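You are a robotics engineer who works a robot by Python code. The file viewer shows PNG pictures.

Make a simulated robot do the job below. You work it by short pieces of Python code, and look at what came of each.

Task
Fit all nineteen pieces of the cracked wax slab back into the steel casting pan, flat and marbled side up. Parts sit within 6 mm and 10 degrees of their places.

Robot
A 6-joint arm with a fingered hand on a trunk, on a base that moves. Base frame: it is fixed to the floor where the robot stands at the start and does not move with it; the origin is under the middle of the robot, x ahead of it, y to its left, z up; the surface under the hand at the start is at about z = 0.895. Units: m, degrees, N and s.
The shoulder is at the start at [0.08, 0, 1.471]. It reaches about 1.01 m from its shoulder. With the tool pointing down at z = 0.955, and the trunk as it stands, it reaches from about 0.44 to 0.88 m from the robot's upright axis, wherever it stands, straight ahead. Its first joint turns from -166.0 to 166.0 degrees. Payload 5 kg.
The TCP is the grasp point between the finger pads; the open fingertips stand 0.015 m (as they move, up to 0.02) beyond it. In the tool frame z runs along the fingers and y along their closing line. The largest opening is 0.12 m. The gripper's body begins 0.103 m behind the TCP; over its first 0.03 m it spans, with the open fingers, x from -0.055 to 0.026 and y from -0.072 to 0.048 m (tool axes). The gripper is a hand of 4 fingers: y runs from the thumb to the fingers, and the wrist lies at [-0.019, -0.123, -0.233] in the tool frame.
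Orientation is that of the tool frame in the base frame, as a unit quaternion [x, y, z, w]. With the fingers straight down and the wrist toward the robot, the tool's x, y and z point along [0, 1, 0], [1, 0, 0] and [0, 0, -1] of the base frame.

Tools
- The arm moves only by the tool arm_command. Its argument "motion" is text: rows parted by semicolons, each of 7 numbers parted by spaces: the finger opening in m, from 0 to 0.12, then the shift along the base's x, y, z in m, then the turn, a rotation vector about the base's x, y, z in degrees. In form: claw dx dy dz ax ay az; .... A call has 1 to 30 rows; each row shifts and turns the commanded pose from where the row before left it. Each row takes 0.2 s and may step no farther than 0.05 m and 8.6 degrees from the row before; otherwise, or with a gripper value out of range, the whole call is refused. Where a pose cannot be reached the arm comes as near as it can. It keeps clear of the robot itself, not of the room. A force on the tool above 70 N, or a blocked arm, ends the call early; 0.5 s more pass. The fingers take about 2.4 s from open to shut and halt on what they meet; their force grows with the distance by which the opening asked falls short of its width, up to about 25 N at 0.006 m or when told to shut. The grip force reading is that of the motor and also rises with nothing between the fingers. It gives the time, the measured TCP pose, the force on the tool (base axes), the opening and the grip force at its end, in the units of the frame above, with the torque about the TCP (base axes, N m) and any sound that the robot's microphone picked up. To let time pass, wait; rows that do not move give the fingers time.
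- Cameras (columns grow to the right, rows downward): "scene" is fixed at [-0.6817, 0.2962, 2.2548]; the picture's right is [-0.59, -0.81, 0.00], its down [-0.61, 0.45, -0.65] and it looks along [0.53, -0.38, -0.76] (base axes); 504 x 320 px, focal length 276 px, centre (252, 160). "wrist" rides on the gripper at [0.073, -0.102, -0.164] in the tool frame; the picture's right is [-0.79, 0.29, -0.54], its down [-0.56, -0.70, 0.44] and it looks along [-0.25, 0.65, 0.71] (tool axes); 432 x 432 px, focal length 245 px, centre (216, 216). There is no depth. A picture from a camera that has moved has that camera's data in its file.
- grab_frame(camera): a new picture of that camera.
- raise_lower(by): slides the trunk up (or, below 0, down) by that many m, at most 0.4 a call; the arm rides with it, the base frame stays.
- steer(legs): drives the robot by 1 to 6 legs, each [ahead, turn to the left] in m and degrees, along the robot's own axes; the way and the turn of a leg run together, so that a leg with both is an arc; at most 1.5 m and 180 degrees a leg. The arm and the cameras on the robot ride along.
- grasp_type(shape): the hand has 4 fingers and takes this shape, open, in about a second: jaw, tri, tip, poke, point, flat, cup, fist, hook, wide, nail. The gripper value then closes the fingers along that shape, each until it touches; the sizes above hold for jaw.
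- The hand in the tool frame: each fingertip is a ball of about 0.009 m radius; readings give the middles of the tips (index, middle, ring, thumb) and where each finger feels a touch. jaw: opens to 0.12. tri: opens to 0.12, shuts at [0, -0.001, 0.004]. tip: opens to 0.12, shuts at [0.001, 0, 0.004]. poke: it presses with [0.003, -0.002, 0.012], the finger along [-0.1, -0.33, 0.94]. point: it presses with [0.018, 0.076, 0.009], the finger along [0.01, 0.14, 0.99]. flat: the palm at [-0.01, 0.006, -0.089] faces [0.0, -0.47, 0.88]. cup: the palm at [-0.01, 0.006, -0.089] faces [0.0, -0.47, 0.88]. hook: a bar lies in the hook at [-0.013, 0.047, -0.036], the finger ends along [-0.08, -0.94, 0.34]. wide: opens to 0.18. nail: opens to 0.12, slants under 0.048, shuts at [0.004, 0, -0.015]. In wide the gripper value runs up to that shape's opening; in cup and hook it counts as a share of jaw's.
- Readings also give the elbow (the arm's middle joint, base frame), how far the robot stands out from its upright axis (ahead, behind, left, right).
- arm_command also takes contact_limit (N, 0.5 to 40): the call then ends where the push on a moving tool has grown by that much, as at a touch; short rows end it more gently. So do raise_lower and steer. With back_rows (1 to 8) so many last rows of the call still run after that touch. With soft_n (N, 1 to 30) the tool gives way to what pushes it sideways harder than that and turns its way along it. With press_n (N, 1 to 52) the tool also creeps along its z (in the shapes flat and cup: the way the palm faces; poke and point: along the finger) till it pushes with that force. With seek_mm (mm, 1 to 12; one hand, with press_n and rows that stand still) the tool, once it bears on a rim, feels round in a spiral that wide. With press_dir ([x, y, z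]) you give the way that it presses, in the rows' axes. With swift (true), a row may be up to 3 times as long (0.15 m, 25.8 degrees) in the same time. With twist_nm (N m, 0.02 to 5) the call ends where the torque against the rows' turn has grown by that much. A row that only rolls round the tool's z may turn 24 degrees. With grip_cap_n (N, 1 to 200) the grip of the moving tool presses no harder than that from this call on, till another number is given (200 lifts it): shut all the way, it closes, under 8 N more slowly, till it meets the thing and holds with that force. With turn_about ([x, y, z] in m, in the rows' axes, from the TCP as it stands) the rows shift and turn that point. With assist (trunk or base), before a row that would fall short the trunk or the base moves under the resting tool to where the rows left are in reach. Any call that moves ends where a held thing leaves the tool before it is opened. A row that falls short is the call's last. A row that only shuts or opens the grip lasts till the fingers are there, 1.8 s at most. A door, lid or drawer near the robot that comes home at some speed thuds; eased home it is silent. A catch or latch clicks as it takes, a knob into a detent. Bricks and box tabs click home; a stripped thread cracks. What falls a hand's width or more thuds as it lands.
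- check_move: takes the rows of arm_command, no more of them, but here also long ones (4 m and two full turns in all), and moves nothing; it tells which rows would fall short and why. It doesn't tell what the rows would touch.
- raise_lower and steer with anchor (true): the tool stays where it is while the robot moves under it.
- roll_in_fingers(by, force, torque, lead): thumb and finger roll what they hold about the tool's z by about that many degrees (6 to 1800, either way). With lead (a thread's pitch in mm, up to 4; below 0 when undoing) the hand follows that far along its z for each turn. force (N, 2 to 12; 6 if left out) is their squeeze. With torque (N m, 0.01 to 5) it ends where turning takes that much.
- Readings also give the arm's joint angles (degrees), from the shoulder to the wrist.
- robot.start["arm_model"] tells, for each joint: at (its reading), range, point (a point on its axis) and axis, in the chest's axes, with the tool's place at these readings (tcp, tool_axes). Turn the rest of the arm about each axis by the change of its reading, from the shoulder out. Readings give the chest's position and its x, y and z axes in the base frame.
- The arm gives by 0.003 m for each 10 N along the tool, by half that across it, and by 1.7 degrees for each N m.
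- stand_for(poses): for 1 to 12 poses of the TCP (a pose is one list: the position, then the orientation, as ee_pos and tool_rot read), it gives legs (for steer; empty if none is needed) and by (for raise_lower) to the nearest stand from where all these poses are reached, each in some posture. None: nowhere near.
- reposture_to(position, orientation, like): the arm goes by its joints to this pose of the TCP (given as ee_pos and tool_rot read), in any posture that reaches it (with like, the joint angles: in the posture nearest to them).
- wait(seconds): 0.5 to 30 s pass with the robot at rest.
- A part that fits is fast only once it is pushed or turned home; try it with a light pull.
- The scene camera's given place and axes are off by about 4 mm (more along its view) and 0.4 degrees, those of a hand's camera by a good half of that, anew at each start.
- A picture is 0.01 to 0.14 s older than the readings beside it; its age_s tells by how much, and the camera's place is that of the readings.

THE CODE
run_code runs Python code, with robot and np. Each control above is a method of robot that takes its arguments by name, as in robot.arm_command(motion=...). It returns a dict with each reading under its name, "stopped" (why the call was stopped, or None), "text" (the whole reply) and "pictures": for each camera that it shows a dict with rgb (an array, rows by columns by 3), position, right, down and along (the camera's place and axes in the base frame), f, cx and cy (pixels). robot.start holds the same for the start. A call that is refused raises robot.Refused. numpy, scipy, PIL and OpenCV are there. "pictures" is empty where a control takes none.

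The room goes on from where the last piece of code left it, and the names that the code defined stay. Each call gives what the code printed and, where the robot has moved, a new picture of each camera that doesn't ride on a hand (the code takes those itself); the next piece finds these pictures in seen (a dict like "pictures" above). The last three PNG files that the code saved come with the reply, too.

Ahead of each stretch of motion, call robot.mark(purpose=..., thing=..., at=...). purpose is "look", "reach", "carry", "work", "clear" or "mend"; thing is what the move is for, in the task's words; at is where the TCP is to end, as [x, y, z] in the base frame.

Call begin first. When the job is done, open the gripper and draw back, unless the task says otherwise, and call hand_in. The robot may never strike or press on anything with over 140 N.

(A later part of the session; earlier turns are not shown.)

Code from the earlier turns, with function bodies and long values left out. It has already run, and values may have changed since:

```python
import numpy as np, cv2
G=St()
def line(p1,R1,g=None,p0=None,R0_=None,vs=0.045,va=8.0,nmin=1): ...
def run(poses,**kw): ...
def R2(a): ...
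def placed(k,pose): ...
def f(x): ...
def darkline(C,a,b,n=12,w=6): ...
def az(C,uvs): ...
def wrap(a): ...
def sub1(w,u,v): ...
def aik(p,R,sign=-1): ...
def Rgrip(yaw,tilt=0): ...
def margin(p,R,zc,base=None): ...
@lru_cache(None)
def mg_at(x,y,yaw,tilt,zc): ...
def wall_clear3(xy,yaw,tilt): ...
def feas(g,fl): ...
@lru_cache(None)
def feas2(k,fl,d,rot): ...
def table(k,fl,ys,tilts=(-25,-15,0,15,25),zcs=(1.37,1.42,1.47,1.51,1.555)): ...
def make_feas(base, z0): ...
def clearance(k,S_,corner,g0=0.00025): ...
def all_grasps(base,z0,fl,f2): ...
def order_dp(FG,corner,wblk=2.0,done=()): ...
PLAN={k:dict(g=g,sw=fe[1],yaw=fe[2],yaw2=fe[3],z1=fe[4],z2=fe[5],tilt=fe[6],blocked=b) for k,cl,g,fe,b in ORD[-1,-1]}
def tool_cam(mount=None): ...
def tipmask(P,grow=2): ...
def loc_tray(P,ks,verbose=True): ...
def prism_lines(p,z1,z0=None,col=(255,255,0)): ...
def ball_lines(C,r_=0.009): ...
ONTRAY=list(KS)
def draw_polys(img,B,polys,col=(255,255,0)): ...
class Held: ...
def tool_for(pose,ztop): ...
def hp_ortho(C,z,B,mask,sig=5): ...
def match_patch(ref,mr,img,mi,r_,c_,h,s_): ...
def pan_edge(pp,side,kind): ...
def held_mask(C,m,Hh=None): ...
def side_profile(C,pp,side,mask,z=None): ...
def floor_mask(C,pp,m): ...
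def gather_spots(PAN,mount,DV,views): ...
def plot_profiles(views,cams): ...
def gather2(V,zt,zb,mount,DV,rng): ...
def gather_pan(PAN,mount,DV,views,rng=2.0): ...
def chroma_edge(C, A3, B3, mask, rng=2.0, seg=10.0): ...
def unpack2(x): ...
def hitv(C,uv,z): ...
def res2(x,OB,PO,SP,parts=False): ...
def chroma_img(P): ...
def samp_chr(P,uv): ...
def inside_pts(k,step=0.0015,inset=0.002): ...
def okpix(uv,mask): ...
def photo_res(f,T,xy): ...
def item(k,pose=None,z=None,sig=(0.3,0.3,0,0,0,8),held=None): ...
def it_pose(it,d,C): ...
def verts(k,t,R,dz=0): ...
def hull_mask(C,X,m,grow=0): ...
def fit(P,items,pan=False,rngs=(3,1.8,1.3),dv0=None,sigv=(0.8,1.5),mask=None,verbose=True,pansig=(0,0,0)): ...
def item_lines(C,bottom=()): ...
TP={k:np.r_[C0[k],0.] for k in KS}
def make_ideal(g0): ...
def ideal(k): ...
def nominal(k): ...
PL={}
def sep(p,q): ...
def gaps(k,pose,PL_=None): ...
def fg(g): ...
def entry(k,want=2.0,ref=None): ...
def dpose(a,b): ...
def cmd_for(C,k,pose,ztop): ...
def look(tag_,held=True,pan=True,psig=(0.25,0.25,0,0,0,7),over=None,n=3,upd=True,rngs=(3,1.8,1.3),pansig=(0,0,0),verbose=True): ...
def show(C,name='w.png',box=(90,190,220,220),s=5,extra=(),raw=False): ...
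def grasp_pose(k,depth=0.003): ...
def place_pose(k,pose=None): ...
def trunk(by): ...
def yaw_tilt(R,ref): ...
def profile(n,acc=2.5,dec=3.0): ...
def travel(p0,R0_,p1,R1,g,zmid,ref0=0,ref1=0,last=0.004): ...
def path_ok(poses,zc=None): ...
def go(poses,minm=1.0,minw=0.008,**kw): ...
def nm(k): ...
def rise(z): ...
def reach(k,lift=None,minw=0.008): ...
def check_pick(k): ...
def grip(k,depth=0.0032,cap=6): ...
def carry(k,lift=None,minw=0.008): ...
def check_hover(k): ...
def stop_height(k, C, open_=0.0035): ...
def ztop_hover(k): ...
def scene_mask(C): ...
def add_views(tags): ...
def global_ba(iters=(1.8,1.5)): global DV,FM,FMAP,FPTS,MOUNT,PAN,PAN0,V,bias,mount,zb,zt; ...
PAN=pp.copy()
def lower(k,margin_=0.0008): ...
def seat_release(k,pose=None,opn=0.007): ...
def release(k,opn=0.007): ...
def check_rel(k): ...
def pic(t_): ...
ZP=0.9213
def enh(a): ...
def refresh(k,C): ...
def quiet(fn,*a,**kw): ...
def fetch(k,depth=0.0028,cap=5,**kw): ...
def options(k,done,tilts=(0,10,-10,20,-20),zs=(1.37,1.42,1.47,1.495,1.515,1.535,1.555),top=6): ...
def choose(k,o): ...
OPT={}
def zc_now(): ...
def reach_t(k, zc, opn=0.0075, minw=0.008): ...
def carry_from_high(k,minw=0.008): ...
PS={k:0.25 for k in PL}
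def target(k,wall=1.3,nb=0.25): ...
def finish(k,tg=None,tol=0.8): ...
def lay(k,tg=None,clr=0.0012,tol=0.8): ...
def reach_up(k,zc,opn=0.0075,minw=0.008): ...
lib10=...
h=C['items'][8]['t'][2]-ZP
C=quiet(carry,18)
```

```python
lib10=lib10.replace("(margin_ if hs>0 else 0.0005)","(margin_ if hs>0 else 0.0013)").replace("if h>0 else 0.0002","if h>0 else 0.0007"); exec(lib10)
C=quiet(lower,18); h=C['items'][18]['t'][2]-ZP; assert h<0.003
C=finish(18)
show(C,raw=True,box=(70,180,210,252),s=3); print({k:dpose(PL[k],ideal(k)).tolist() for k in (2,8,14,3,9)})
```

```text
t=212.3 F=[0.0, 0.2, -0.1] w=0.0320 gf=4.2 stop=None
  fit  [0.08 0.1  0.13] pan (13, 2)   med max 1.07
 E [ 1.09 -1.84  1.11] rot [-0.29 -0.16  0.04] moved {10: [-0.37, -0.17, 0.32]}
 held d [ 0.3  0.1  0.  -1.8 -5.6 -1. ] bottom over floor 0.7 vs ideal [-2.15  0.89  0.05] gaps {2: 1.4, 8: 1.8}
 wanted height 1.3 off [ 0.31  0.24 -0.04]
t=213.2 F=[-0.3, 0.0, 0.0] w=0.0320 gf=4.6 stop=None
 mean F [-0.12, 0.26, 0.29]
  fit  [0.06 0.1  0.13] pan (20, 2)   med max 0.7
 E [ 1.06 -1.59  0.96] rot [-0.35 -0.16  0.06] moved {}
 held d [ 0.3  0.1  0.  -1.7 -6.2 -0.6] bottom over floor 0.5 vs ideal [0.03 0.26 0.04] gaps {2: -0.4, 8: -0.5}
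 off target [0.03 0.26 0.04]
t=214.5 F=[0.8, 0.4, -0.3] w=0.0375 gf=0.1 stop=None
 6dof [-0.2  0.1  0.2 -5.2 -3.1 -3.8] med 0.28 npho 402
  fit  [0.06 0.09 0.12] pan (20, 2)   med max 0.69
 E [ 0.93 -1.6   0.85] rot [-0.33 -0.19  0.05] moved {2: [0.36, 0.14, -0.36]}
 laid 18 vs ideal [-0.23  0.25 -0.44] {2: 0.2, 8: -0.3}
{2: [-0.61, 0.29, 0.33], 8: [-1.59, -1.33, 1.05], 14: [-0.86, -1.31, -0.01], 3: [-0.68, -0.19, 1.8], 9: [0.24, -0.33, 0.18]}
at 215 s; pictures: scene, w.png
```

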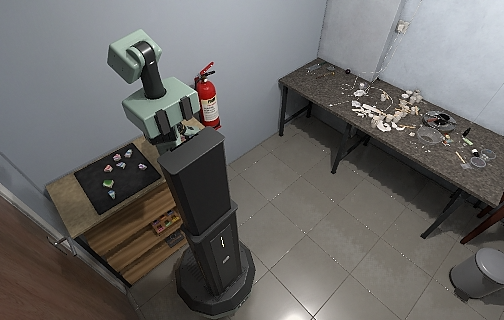

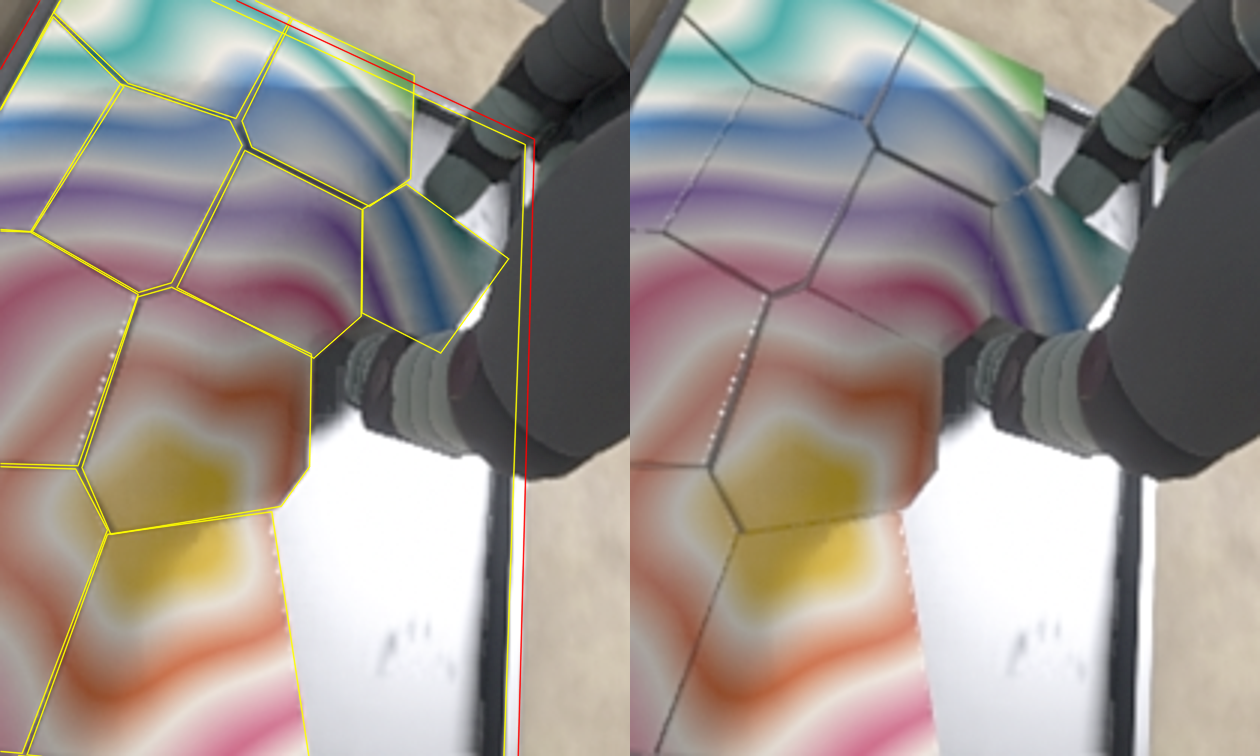

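```python
choose(4,OPT[4][0])
quiet(reach,4,lift=rise(ZP+0.026)); quiet(grip,4,0.0026,4.5); print(carry(4,dry=True,lag=0.4,zmid=0.963)[0]); C=quiet(carry,4,lag=0.4,zmid=0.963); show(C,raw=True,box=(70,180,210,252),s=3); print({k:dpose(PL[k],ideal(k)).tolist() for k in (2,8,18,3,19)})
```

```text
t=219.5 F=[-0.4, -0.4, -0.7] w=0.0403 gf=0.0 stop=None
  fit  [0.08 0.09 0.15] pan (0, 0)   med max 0.28
 E [ 1.54 -1.08  0.97] rot [ 0.23  0.09 -0.08] moved {}
 target True 0.19 399 [ 0.06 -0.1   0.    0.    0.   -0.97]
t=221.7 F=[0.1, 0.0, 0.4] w=0.0293 gf=4.6 stop=None
 touch [[0.0012, 0.0175, 0.0051], None, None, [-0.0001, -0.0194, 0.0039]]
  fit  [0.07 0.08 0.13] pan (0, 0)   med max 0.28
 grip: moved [-0.58 -0.38 -0.   -0.35 -0.55 15.33] E [ 1.52 -1.42  1.64] depth 1.9 w 29.3/36.3 npho 329
 entry [-3.38  1.92  0.11] {3: 1.9, 2: 2.4, 18: 1.9}
[24, 25, 26, 28, 31, 33, 34, 35, 35, 32, 26, 20, 15, 10, 7, 6, 6, 7, 7, 8]
 entry [-3.38  1.92  0.11] {3: 1.9, 2: 2.4, 18: 1.9}
t=225.9 F=[-0.1, -0.1, -0.3] w=0.0314 gf=4.8 stop=None
  fit  [0.08 0.09 0.17] pan (22, 3)   med max 0.44
 E [ 2.01 -1.57  0.93] rot [0.52 0.11 0.02] moved {8: [0.4, 0.15, 0.13], 18: [0.48, 0.13, 0.09]}
 held d [-0.1 -0.1  0.1 -0.2  2.3  3.8] bottom over floor 24.2 vs ideal [-2.76  1.69 -0.09] gaps {3: 1.3, 2: 1.7, 18: 1.6}
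 entry [-3.41  2.02  0.12] {3: 1.9, 2: 2.4, 18: 1.9} off [ 0.65 -0.33 -0.21] stop at 13.8
{2: [-0.6, 0.34, 0.32], 8: [-1.19, -1.18, 1.18], 18: [0.24, 0.39, -0.35], 3: [-0.68, -0.19, 1.8], 19: [-0.35, 0.0, 0.54]}
at 226 s; pictures: scene, w.png
```

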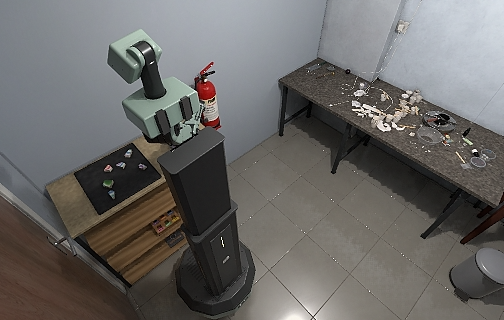

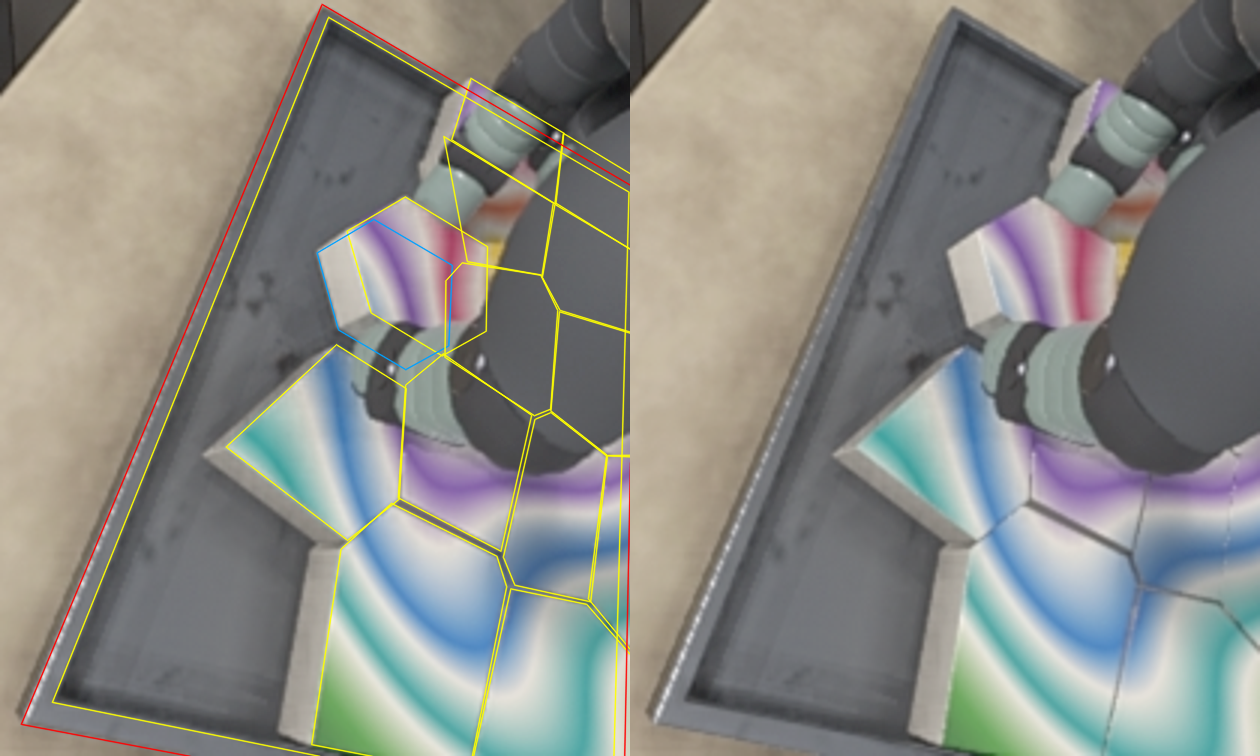

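```python
C=lay(4,ideal(4)+[0,0.0001,0]); show(C,'s.png',box=(70,180,210,252),s=3)
assert 4 in PL and np.abs(dpose(PL[4],ideal(4))).max()<3
choose(6,OPT[6][0]); print(dpose(entry(6),ideal(6)),fg(gaps(6,entry(6))))
```

```text
t=227.4 F=[0.0, -0.9, 0.4] w=0.0305 gf=4.9 stop=None
  fit  [0.08 0.14 0.19] pan (20, 3)   med max 0.43
 E [ 1.64 -1.03  0.33] rot [ 0.4   0.22 -0.03] moved {}
 held d [ 0.4  0.4  0.1 -2.8  6.8 37.6] bottom over floor 13.8 vs ideal [-4.33  2.95 -2.07] gaps {3: 2.1, 2: 3.4, 18: 2.8}
 wanted height 14.4 off [-0.92  0.93 -2.2 ]
t=228.9 F=[0.2, 0.1, -0.2] w=0.0305 gf=4.1 stop=None
 mean F [0.04, 0.51, -0.28]
  fit  [0.08 0.07 0.15] pan (24, 3)   med max 0.43
 E [ 1.44 -1.09  0.76] rot [ 0.26 -0.06  0.05] moved {18: [0.5, -0.69, 0.05]}
 held d [-0.2  0.2  0.  -1.3  4.6 15. ] bottom over floor 15.2 vs ideal [ 0.43 -0.23  1.38] gaps {3: -0.8, 2: -1.9, 18: -0.1}
 off target [ 0.43 -0.33  1.38]
t=230.4 F=[0.1, -0.3, 0.6] w=0.0359 gf=0.0 stop=None
 6dof [ -1.1   0.9   0.1   6.   -0.3 -16.6] med 0.25 npho 410
  fit  [0.08 0.08 0.15] pan (23, 3)   med max 0.43
 E [ 1.52 -1.17  1.03] rot [ 0.23 -0.05  0.01] moved {4: [-1.08, 1.01, -1.14]}
 laid 4 vs ideal [-0.65  0.78  0.24] {3: -0.3, 2: -0.6, 18: 1.3}
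[-3.42  2.09  0.34] {16: 5.1, 19: 1.9, 3: 3.1, 4: 1.9}
at 230 s; pictures: scene, s.png
```

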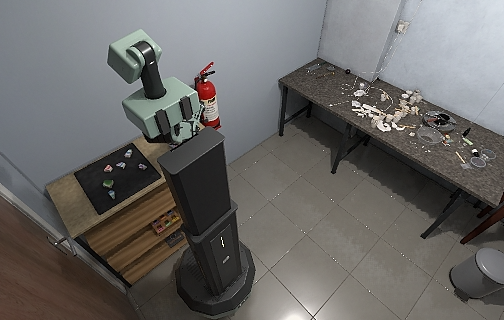

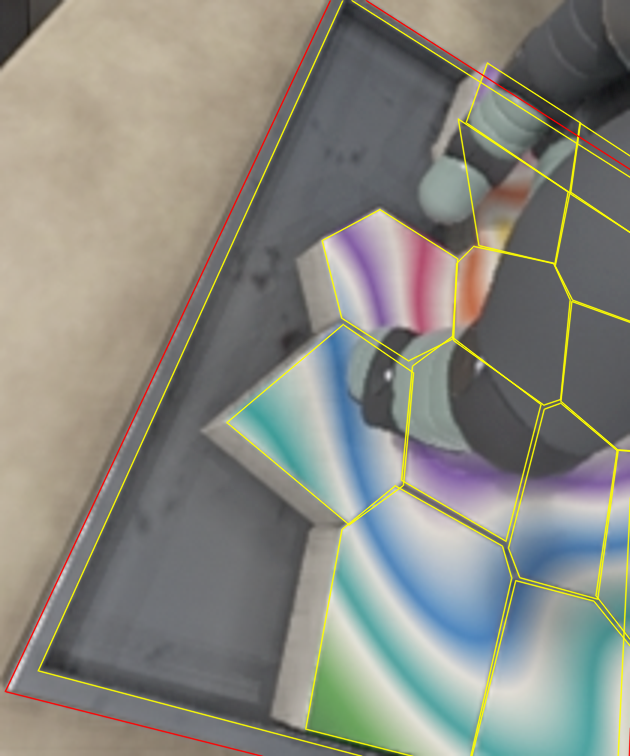

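```python
PS.update({2:0.8,3:0.8})
quiet(reach,6); quiet(grip,6,0.003,4.5); C=quiet(carry,6); show(C,raw=True,box=(70,180,210,252),s=3); print({k:dpose(PL[k],ideal(k)).tolist() for k in (2,4,18,3,19,16)},{k:C['items'][k]['npho'] for k in PL})
```

```text
t=234.9 F=[0.2, -0.3, 0.0] w=0.0384 gf=0.0 stop=None
  fit  [0.09 0.08 0.15] pan (0, 0)   med max 0.44
 E [ 0.75 -1.66  0.23] rot [-0.06  0.02 -0.08] moved {}
 target True 0.21 388 [ 0.04  0.12  0.    0.    0.   -0.1 ]
t=237.0 F=[0.3, -1.1, 0.0] w=0.0283 gf=4.0 stop=None
 touch [[0.0011, 0.0159, 0.0052], None, None, [0.0004, -0.0182, 0.0035]]
  fit  [0.08 0.07 0.14] pan (0, 0)   med max 0.61
 grip: moved [-0.28  0.26 -0.   -0.18 -1.37 11.85] E [ 1.5  -1.05  1.22] depth 2.0 w 28.3/34.0 npho 267
 entry [-3.42  2.09  0.34] {16: 5.1, 19: 1.9, 3: 3.1, 4: 1.9}
t=241.3 F=[0.4, 0.5, -0.5] w=0.0280 gf=4.1 stop=None
  fit  [0.09 0.13 0.2 ] pan (24, 3)   med max 0.41
 E [ 2.07 -1.12  0.18] rot [ 0.02  0.12 -0.04] moved {}
 held d [-0.2  0.3 -0.1 -2.6 -7.2 -8.7] bottom over floor 24.1 vs ideal [-2.54  2.01  0.79] gaps {16: 4.7, 19: 1.0, 3: 2.3, 4: 1.7}
 entry [-3.42  2.09  0.34] {16: 5.2, 19: 1.9, 3: 3.1, 4: 1.9} off [ 0.89 -0.08  0.45] stop at 15.3
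{2: [-0.6, 0.34, 0.32], 4: [-0.65, 0.78, 0.24], 18: [0.61, -0.22, -0.01], 3: [-0.68, -0.19, 1.8], 19: [-0.35, 0.0, 0.54], 16: [0.82, -0.05, 0.25]} {1: 465, 16: 563, 13: 0, 19: 0, 15: 0, 10: 0, 3: 0, 9: 0, 14: 313, 2: 0, 8: 626, 18: 230, 4: 0}
at 241 s; pictures: scene, w.png
```

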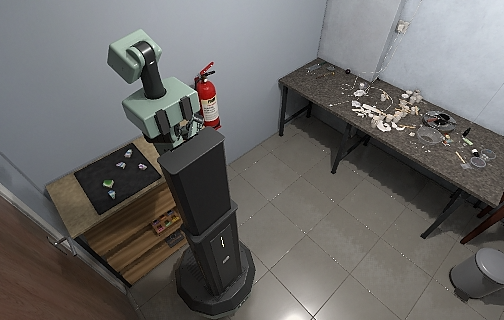

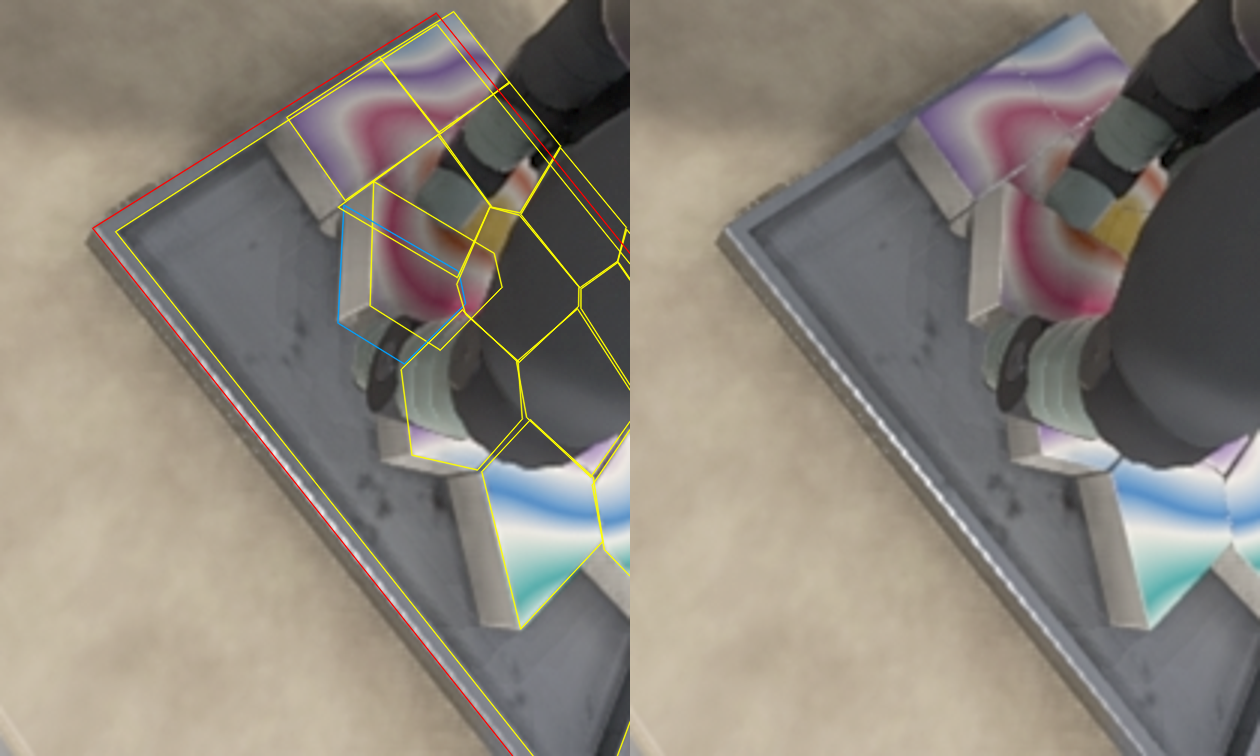

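```python
C=lay(6); show(C,'s.png',box=(70,180,210,252),s=3)
assert 6 in PL and np.abs(dpose(PL[6],ideal(6))).max()<3
choose(5,OPT[5][0]); print(dpose(entry(5),ideal(5)),fg(gaps(5,entry(5))),fg(gaps(5,ideal(5))))
```

```text
t=242.7 F=[-0.4, -0.4, -0.3] w=0.0280 gf=4.7 stop=None
  fit  [0.09 0.13 0.19] pan (25, 2)   med max 0.41
 E [ 2.34 -1.47  0.77] rot [ 0.09  0.05 -0.06] moved {}
 held d [-0.2  0.3 -0.1 -2.1 -4.9 -9. ] bottom over floor 16.5 vs ideal [-3.21  1.76  0.79] gaps {16: 5.3, 19: 1.7, 3: 2.8, 4: 1.5}
 wanted height 15.9 off [ 0.21 -0.33  0.45]
t=244.2 F=[0.9, -0.1, -0.5] w=0.0280 gf=4.4 stop=None
 mean F [-0.08, -0.23, -0.08]
  fit  [0.09 0.12 0.19] pan (25, 2)   med max 0.39
 E [ 2.15 -0.69  0.22] rot [-0.02  0.07  0.09] moved {}
 held d [-0.2  0.3 -0.1 -2.5 -4.5 -7.6] bottom over floor 15.1 vs ideal [-0.26  0.76  0.07] gaps {16: 3.1, 19: -0.2, 3: -0.3, 4: 0.3}
 off target [-0.26  0.76  0.07]
t=245.5 F=[0.4, 0.8, 0.2] w=0.0337 gf=0.1 stop=None
 6dof [ -3.2   0.   -0.9   0.4 -14.1 -13.4] med 0.16 npho 332
  fit  [0.09 0.13 0.19] pan (25, 1)   med max 0.97
 E [ 2.09 -0.88  0.16] rot [ 0.03  0.06 -0.29] moved {19: [0.01, 0.08, 0.99], 6: [-3.83, 0.12, -0.98]}
 laid 6 vs ideal [-4.09  0.89 -0.91] {16: 5.8, 19: 2.2, 3: 3.1, 4: 0.4}
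Traceback (most recent call last):
  File "code92", line 3, in <module>
    assert 6 in PL and np.abs(dpose(PL[6],ideal(6))).max()<3
           ^^^^^^^^^^^^^^^^^^^^^^^^^^^^^^^^^^^^^^^^^^^^^^^^^
AssertionError
at 246 s; pictures: scene, s.png
```

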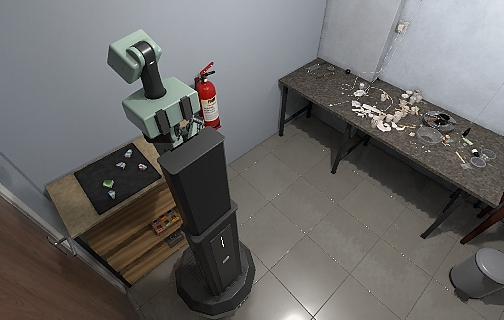

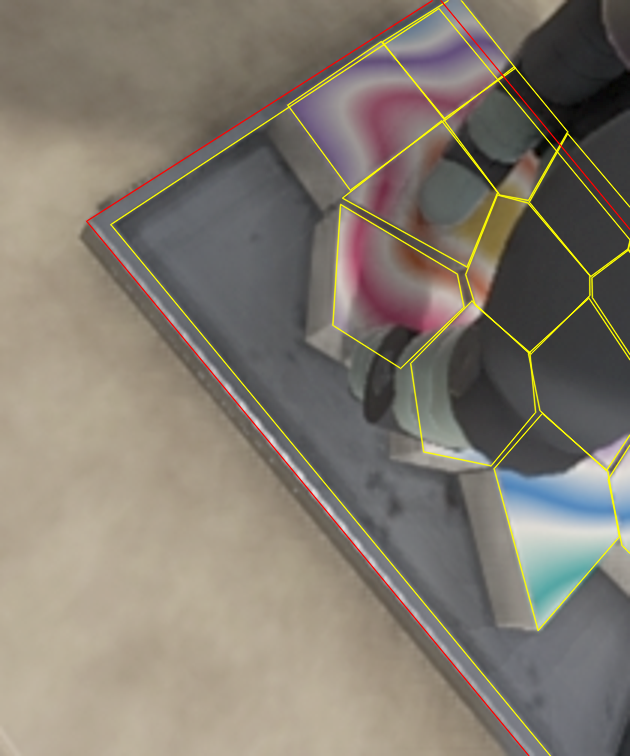

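```python
O11=options(11,list(PL),top=2); choose(11,O11[0]); print(dpose(entry(11),ideal(11)),fg(gaps(11,entry(11))))
```

```text
11 0 c0.3 (1, 3) an5 off1 mg8 23->-88 t0 [-3, 9, 23, 31, 37, 42, 44] [0, 6, 12, 16, 18, 21, 24] idx/thumb over [[], []] wall 219 nb 87
11 1 c0.6 (1, 3) an8 off1 mg8 21->-90 t0 [-4, 9, 23, 31, 36, 42, 44] [0, 5, 11, 15, 17, 20, 23] idx/thumb over [[], []] wall 220 nb 87
[-2.95 -2.02  0.18] {4: 0.9, 6: 0.6, 'near': 0.4}
at 246 s; pictures: none, as the robot has not moved
```

```python
import inspect, dis
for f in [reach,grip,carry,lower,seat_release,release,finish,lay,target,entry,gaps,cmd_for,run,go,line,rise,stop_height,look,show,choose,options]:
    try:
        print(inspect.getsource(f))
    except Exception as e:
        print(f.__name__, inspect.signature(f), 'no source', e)
print(G.p,G.yref)
for k in PL: print(k,np.round(PL[k],4),np.round(dpose(PL[k],ideal(k)),2))
```

```text
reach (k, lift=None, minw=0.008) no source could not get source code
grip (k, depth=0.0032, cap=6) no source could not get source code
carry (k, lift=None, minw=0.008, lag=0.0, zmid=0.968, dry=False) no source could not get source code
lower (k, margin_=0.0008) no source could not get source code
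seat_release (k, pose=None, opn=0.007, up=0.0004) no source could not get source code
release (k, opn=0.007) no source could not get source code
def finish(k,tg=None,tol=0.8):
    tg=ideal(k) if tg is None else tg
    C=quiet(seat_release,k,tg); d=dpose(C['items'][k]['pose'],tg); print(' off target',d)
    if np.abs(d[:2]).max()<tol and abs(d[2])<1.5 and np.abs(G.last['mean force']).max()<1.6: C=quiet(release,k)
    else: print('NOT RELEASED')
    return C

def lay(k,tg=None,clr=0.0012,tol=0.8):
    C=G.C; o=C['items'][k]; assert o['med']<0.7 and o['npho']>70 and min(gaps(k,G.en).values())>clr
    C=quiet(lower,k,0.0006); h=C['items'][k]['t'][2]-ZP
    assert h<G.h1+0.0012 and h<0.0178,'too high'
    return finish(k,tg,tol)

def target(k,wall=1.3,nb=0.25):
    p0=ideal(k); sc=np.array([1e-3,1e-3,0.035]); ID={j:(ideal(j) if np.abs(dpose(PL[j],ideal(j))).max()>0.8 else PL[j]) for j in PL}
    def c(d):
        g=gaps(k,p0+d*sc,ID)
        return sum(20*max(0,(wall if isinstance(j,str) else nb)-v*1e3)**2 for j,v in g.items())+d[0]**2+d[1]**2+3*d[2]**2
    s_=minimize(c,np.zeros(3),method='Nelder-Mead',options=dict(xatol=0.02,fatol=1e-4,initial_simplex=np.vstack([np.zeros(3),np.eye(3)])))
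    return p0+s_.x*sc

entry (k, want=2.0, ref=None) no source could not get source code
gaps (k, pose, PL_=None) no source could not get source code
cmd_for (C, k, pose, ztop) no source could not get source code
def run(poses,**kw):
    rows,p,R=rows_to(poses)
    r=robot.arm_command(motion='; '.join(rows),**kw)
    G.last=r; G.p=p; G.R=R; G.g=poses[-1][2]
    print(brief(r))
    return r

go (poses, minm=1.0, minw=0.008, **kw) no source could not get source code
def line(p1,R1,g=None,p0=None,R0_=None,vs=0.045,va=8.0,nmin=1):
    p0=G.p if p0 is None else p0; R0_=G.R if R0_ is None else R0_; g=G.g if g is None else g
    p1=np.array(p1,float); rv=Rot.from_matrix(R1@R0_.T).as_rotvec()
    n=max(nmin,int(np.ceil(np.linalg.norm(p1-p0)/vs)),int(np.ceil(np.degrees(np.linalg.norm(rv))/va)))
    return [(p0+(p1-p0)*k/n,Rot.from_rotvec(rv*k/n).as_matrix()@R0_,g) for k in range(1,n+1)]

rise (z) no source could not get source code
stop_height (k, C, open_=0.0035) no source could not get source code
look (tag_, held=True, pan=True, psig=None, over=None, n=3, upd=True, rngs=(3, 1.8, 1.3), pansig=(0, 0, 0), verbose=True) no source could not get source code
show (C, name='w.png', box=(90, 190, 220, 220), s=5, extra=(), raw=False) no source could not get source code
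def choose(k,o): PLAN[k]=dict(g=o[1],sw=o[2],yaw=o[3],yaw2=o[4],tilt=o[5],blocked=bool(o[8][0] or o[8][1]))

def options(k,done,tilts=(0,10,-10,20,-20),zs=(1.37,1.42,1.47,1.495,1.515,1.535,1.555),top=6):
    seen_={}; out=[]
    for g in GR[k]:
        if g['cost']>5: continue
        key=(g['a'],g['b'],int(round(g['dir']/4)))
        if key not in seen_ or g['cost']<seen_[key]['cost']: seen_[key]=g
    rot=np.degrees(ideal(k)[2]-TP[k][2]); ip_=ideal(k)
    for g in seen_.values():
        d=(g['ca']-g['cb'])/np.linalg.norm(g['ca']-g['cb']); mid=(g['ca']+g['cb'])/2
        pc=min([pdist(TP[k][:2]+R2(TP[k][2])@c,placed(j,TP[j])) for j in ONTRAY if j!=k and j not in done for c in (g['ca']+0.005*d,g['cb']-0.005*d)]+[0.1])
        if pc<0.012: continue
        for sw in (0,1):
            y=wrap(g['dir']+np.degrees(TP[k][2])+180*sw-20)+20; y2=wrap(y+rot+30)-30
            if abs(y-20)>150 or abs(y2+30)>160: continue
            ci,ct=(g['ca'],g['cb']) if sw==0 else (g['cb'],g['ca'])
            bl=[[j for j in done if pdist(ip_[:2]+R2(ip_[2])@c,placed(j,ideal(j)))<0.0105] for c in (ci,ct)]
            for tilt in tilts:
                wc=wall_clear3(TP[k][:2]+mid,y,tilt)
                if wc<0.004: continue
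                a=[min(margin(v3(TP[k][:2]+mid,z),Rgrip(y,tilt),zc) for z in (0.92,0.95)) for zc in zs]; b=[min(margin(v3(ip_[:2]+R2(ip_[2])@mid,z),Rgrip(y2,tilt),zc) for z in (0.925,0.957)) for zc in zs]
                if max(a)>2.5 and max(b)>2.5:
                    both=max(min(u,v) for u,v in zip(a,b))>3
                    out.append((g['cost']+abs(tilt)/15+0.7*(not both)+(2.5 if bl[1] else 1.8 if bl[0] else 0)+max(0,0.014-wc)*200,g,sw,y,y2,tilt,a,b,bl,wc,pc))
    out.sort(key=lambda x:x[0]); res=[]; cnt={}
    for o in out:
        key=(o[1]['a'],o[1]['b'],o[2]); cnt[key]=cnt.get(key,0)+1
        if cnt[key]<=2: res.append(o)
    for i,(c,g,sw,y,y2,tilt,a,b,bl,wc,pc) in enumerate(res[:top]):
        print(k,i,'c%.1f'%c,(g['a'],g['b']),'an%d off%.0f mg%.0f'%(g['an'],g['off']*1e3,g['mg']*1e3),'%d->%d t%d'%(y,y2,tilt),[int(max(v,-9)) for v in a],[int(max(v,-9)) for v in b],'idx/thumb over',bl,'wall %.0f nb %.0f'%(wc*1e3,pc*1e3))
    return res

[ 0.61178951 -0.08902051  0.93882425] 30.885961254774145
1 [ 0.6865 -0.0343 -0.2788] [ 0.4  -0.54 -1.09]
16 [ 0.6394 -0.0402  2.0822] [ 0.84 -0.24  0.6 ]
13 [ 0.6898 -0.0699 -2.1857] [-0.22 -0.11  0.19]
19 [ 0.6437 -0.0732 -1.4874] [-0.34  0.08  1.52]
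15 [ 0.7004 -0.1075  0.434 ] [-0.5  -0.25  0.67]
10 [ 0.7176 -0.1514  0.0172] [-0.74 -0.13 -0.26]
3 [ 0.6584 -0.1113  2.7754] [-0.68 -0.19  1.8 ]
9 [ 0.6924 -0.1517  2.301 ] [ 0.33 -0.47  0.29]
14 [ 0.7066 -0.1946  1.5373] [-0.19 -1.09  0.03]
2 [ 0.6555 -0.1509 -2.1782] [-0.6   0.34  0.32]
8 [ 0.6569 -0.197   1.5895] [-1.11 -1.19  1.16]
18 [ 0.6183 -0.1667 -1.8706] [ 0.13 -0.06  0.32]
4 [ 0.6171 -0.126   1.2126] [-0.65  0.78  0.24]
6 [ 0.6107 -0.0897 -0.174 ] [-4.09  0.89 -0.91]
at 246 s; pictures: none, as the robot has not moved
```

```python
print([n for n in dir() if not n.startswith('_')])
from PIL import Image, ImageDraw
def drawlay(name,extra={},S=4500):
    im=Image.new('RGB',(1100,900),'white'); d=ImageDraw.Draw(im)
    th=PAN[2] if len(PAN)>2 else 0
    def px(P):
        q=(np.array(P)-np.array(PAN[:2]))@R2(th)
        return [(550-y*S,450-x*S) for x,y in np.atleast_2d(q)]
    c=np.array([[1,1],[1,-1],[-1,-1],[-1,1]])*np.array([0.0758,0.1007])
    d.polygon(px(np.array(PAN[:2])+c@R2(th).T),outline='black')
    for k in range(1,20):
        if k in PL: d.polygon(px(placed(k,PL[k])),fill=(200,220,255),outline='blue'); d.text(px(PL[k][:2])[0],str(k),fill='black')
        else: d.polygon(px(placed(k,ideal(k))),outline='red'); d.text(px(ideal(k)[:2])[0],str(k),fill='red')
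    for k,p in extra.items(): d.polygon(px(placed(k,p)),outline='green')
    im.save(name)
print(PAN)
drawlay('lay.png',{6:ideal(6)})
print(PLAN[11])
for k in ONTRAY: print(k,TP[k],ideal(k))
```

```text
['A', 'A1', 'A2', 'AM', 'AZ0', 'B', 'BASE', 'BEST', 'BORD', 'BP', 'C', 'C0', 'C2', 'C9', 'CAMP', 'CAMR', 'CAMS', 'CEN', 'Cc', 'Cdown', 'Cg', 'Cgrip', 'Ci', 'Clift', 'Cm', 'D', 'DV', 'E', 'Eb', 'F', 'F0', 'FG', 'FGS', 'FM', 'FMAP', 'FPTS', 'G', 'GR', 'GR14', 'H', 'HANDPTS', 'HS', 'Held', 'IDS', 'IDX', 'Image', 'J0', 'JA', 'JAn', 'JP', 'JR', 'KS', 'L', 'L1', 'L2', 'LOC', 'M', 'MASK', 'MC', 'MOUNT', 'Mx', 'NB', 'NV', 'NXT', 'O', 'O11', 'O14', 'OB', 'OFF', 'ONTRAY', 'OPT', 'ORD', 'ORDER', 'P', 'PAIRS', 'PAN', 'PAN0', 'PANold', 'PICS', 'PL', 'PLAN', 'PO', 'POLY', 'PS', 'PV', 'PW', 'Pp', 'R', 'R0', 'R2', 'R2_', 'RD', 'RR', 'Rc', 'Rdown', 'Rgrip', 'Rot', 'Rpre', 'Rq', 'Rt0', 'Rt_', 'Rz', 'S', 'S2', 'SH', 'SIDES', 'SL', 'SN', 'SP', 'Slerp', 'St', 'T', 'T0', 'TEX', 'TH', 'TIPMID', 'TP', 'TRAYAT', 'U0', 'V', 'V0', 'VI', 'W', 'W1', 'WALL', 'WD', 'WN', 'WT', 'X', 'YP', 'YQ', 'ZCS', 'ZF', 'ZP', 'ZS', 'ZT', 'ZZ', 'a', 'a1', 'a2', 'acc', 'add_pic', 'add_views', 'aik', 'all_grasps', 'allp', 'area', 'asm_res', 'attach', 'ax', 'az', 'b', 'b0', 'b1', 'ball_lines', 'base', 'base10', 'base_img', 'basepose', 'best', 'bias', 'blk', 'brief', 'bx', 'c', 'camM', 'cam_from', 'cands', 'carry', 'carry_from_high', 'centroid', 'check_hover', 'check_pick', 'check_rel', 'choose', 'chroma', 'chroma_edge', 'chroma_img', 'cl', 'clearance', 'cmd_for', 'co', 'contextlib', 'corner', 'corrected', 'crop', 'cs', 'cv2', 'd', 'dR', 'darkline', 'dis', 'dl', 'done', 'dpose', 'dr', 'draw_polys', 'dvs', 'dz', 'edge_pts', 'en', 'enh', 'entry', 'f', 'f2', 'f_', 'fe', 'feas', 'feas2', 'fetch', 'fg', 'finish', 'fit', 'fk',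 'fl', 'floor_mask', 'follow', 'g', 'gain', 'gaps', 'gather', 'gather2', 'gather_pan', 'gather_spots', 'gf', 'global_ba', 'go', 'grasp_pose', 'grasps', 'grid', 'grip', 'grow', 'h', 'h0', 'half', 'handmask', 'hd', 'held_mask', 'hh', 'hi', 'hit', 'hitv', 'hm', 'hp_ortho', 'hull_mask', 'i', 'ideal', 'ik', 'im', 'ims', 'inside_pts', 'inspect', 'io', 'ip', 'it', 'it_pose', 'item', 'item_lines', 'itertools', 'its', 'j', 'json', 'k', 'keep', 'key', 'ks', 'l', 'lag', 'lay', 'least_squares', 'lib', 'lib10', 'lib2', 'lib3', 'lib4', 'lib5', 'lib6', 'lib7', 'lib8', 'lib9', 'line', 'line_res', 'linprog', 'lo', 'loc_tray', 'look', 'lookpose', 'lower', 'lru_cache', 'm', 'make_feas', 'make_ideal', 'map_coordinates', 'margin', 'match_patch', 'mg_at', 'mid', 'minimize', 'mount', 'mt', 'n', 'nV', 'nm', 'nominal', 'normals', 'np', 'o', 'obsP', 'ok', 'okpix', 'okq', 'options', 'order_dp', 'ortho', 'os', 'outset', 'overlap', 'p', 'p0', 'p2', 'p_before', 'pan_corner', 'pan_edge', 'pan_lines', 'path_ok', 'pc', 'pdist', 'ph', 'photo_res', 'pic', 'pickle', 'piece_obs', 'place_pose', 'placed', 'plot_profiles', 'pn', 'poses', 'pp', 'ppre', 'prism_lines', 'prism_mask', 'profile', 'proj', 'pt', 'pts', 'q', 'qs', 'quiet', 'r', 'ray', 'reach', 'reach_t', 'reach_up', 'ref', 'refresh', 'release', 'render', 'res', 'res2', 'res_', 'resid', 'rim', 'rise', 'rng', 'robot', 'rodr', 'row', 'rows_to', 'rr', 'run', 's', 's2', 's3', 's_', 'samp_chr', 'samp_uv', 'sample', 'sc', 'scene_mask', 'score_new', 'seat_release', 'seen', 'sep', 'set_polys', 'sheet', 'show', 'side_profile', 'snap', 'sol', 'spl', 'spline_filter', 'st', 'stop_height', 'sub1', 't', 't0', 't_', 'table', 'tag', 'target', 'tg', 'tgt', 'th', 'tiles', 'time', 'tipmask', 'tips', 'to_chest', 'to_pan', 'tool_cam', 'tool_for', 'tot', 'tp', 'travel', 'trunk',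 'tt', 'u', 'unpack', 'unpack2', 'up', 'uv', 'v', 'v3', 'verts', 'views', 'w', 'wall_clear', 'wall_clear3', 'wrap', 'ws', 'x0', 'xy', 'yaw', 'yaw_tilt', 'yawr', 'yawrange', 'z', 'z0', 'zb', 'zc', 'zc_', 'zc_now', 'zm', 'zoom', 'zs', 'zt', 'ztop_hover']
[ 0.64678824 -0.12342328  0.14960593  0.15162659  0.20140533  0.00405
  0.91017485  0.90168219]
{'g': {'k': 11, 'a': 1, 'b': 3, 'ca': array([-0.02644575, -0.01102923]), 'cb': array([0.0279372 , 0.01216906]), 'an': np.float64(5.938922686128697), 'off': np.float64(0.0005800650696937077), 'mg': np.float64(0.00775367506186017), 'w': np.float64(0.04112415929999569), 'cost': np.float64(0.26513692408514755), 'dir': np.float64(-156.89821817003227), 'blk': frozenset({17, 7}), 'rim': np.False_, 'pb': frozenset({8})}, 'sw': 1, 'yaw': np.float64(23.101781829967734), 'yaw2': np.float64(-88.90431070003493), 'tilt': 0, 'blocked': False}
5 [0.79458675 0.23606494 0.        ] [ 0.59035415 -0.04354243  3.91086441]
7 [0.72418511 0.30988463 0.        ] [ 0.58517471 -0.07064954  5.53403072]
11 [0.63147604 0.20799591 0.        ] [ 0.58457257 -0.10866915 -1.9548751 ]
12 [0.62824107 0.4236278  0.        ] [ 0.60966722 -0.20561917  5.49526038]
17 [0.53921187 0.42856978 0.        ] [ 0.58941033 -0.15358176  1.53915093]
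at 246 s; pictures: lay.png
```

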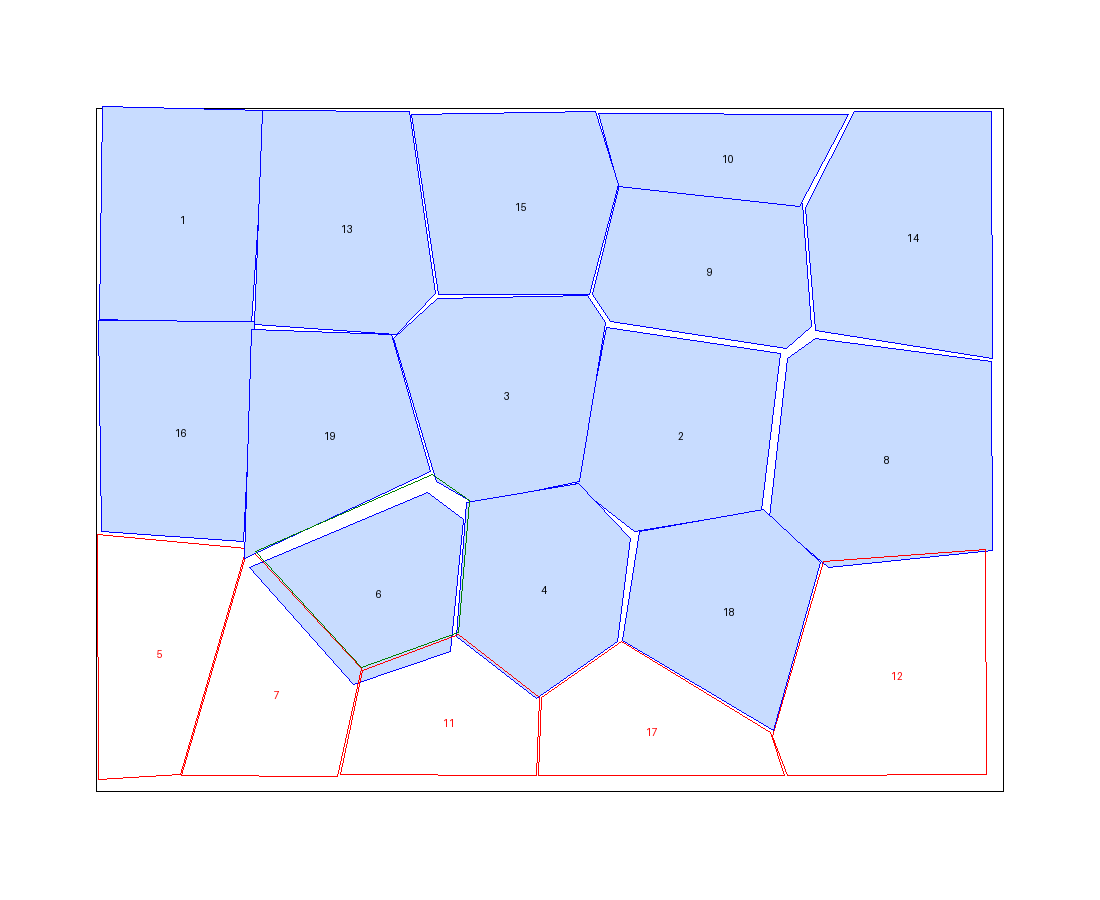

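```python
import re
names=['reach','grip','carry','lower','seat_release','release','entry','gaps','cmd_for','go','rise','stop_height','look','show','rows_to','check_hover','travel','brief']
found={}
for ln in ['lib','lib2','lib3','lib4','lib5','lib6','lib7','lib8','lib9','lib10']:
    s=globals()[ln]
    if not isinstance(s,str): print(ln,type(s)); continue
    for n in names:
        for m in re.finditer(r'^def %s\(.*?(?=^\S)'%n,s+'\nX',re.S|re.M): found[n]=(ln,m.group(0))
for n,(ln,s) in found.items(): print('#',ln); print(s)
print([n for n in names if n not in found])
import os; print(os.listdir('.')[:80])
```

```text
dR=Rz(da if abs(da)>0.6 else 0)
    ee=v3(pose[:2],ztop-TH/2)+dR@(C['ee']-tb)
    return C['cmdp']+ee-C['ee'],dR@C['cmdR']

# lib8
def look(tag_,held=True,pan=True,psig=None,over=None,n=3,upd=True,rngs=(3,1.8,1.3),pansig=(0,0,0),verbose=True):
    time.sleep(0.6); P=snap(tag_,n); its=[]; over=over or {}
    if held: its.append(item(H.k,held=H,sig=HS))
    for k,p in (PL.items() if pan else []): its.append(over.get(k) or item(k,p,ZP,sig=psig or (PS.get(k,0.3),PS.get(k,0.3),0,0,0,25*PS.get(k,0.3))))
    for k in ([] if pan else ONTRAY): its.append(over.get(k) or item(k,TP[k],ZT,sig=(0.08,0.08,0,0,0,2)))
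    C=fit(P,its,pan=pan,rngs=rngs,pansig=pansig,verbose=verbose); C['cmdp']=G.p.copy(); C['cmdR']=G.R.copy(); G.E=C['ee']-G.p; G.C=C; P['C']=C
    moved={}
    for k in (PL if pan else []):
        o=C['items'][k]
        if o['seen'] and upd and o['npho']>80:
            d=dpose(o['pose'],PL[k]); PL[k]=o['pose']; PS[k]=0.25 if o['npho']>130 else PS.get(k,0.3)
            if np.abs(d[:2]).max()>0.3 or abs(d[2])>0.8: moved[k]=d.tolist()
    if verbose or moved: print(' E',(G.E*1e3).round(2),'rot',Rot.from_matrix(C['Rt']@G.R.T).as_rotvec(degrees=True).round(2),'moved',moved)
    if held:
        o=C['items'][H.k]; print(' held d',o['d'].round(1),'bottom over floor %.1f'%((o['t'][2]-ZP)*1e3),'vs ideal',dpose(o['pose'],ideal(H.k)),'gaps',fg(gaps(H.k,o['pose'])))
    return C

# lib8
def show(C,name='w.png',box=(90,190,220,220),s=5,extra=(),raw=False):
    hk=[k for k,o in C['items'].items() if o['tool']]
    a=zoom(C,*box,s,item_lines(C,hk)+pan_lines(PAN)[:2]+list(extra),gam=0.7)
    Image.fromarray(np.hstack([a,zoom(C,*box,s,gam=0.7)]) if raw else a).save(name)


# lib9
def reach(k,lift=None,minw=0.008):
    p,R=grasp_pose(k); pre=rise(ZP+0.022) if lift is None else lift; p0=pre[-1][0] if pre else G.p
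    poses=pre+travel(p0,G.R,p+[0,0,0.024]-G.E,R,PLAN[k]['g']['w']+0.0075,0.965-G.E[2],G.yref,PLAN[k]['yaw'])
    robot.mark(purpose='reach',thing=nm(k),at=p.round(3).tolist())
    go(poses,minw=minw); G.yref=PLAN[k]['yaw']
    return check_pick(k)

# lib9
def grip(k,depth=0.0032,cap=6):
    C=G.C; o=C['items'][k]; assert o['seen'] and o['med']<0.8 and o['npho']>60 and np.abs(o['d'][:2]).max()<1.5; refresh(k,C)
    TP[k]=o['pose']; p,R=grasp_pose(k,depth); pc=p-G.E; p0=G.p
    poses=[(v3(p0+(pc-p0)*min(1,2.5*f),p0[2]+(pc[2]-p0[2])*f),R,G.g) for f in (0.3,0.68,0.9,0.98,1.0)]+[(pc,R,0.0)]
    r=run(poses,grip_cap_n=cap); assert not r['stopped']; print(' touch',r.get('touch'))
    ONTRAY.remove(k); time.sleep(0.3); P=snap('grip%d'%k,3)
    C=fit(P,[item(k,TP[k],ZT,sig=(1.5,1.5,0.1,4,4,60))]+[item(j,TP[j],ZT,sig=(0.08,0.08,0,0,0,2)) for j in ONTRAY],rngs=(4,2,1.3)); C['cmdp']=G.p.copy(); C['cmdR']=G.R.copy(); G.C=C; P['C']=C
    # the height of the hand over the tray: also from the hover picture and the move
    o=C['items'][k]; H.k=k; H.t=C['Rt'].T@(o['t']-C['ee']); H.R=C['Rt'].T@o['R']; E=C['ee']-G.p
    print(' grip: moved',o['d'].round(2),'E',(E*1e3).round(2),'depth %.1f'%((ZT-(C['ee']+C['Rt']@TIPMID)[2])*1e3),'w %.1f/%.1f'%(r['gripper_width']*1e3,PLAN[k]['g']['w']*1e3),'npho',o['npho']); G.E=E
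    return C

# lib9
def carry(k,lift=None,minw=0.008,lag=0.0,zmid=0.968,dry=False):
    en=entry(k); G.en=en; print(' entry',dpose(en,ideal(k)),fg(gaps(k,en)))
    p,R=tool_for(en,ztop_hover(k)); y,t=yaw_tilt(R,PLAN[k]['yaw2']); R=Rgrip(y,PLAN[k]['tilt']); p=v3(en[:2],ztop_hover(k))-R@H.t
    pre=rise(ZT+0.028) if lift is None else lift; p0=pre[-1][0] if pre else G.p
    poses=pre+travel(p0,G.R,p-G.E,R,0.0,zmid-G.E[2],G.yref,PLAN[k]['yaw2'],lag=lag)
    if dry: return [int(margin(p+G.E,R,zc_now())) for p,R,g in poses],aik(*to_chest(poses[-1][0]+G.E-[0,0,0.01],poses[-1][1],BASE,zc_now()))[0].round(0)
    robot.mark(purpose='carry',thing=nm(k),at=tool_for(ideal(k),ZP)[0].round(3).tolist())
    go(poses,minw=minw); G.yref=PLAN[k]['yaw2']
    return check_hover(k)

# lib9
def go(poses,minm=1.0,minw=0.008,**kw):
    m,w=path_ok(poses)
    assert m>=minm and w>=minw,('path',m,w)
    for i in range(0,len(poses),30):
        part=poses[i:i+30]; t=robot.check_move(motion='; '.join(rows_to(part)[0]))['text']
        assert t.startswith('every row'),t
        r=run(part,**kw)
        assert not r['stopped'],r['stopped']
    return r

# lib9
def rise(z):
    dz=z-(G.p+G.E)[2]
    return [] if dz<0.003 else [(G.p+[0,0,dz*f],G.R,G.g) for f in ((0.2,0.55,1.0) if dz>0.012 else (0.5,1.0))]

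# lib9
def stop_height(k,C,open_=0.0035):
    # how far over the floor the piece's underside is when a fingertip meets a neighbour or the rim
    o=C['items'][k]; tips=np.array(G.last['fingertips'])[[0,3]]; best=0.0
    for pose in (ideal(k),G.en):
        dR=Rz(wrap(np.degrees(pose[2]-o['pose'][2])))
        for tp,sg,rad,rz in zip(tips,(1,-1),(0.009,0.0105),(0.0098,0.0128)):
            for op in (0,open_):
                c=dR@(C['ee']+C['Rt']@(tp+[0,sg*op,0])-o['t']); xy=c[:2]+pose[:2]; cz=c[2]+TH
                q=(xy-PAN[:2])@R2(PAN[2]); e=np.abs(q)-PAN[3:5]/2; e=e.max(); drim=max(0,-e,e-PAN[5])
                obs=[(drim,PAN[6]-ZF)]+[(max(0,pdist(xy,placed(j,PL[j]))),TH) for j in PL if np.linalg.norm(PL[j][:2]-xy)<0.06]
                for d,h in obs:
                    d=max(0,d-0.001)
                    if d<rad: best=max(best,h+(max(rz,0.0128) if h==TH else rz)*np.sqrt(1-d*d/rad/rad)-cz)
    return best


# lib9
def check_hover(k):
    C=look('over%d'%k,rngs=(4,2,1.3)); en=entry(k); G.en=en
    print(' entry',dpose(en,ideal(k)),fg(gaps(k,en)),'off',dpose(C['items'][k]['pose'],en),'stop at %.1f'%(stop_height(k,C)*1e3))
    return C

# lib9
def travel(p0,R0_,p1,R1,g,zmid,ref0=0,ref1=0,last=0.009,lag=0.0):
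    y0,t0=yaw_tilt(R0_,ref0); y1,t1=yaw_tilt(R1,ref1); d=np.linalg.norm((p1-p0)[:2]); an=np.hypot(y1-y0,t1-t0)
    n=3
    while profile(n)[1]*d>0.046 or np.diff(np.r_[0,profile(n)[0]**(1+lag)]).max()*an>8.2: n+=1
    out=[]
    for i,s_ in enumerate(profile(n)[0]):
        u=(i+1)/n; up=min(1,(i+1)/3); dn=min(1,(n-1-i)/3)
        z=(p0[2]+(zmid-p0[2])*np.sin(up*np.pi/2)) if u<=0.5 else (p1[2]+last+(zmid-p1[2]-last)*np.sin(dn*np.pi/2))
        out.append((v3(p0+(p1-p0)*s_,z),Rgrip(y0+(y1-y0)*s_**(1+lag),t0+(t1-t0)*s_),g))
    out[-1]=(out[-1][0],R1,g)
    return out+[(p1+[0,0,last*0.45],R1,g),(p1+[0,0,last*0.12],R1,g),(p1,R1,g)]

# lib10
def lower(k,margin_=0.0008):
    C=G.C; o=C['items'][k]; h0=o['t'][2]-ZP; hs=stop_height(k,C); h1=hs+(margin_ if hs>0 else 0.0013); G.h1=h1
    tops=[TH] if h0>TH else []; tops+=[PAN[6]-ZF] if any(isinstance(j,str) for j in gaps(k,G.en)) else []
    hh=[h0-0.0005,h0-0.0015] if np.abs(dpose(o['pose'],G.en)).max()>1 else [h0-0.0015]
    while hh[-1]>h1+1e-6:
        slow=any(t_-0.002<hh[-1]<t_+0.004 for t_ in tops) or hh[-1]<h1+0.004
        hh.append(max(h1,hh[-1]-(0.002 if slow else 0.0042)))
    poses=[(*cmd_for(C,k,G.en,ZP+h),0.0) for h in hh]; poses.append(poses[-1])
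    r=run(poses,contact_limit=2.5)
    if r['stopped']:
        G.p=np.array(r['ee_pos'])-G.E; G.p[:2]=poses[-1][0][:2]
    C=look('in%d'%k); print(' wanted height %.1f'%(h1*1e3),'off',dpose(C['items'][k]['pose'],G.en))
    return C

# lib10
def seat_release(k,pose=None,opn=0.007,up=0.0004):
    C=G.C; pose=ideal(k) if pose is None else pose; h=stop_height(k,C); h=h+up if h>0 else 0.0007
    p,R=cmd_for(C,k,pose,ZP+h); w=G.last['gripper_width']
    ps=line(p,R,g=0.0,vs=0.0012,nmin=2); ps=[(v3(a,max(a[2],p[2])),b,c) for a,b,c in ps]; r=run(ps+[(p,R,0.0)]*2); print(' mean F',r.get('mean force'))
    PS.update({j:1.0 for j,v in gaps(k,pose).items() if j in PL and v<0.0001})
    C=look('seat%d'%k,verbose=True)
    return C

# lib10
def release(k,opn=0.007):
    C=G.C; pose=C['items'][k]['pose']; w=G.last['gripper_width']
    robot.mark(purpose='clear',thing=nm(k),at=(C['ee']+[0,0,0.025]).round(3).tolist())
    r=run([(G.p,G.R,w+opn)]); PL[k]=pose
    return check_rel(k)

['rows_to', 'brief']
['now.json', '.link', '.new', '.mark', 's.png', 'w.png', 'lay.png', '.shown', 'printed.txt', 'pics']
at 246 s; pictures: none, as the robot has not moved
```

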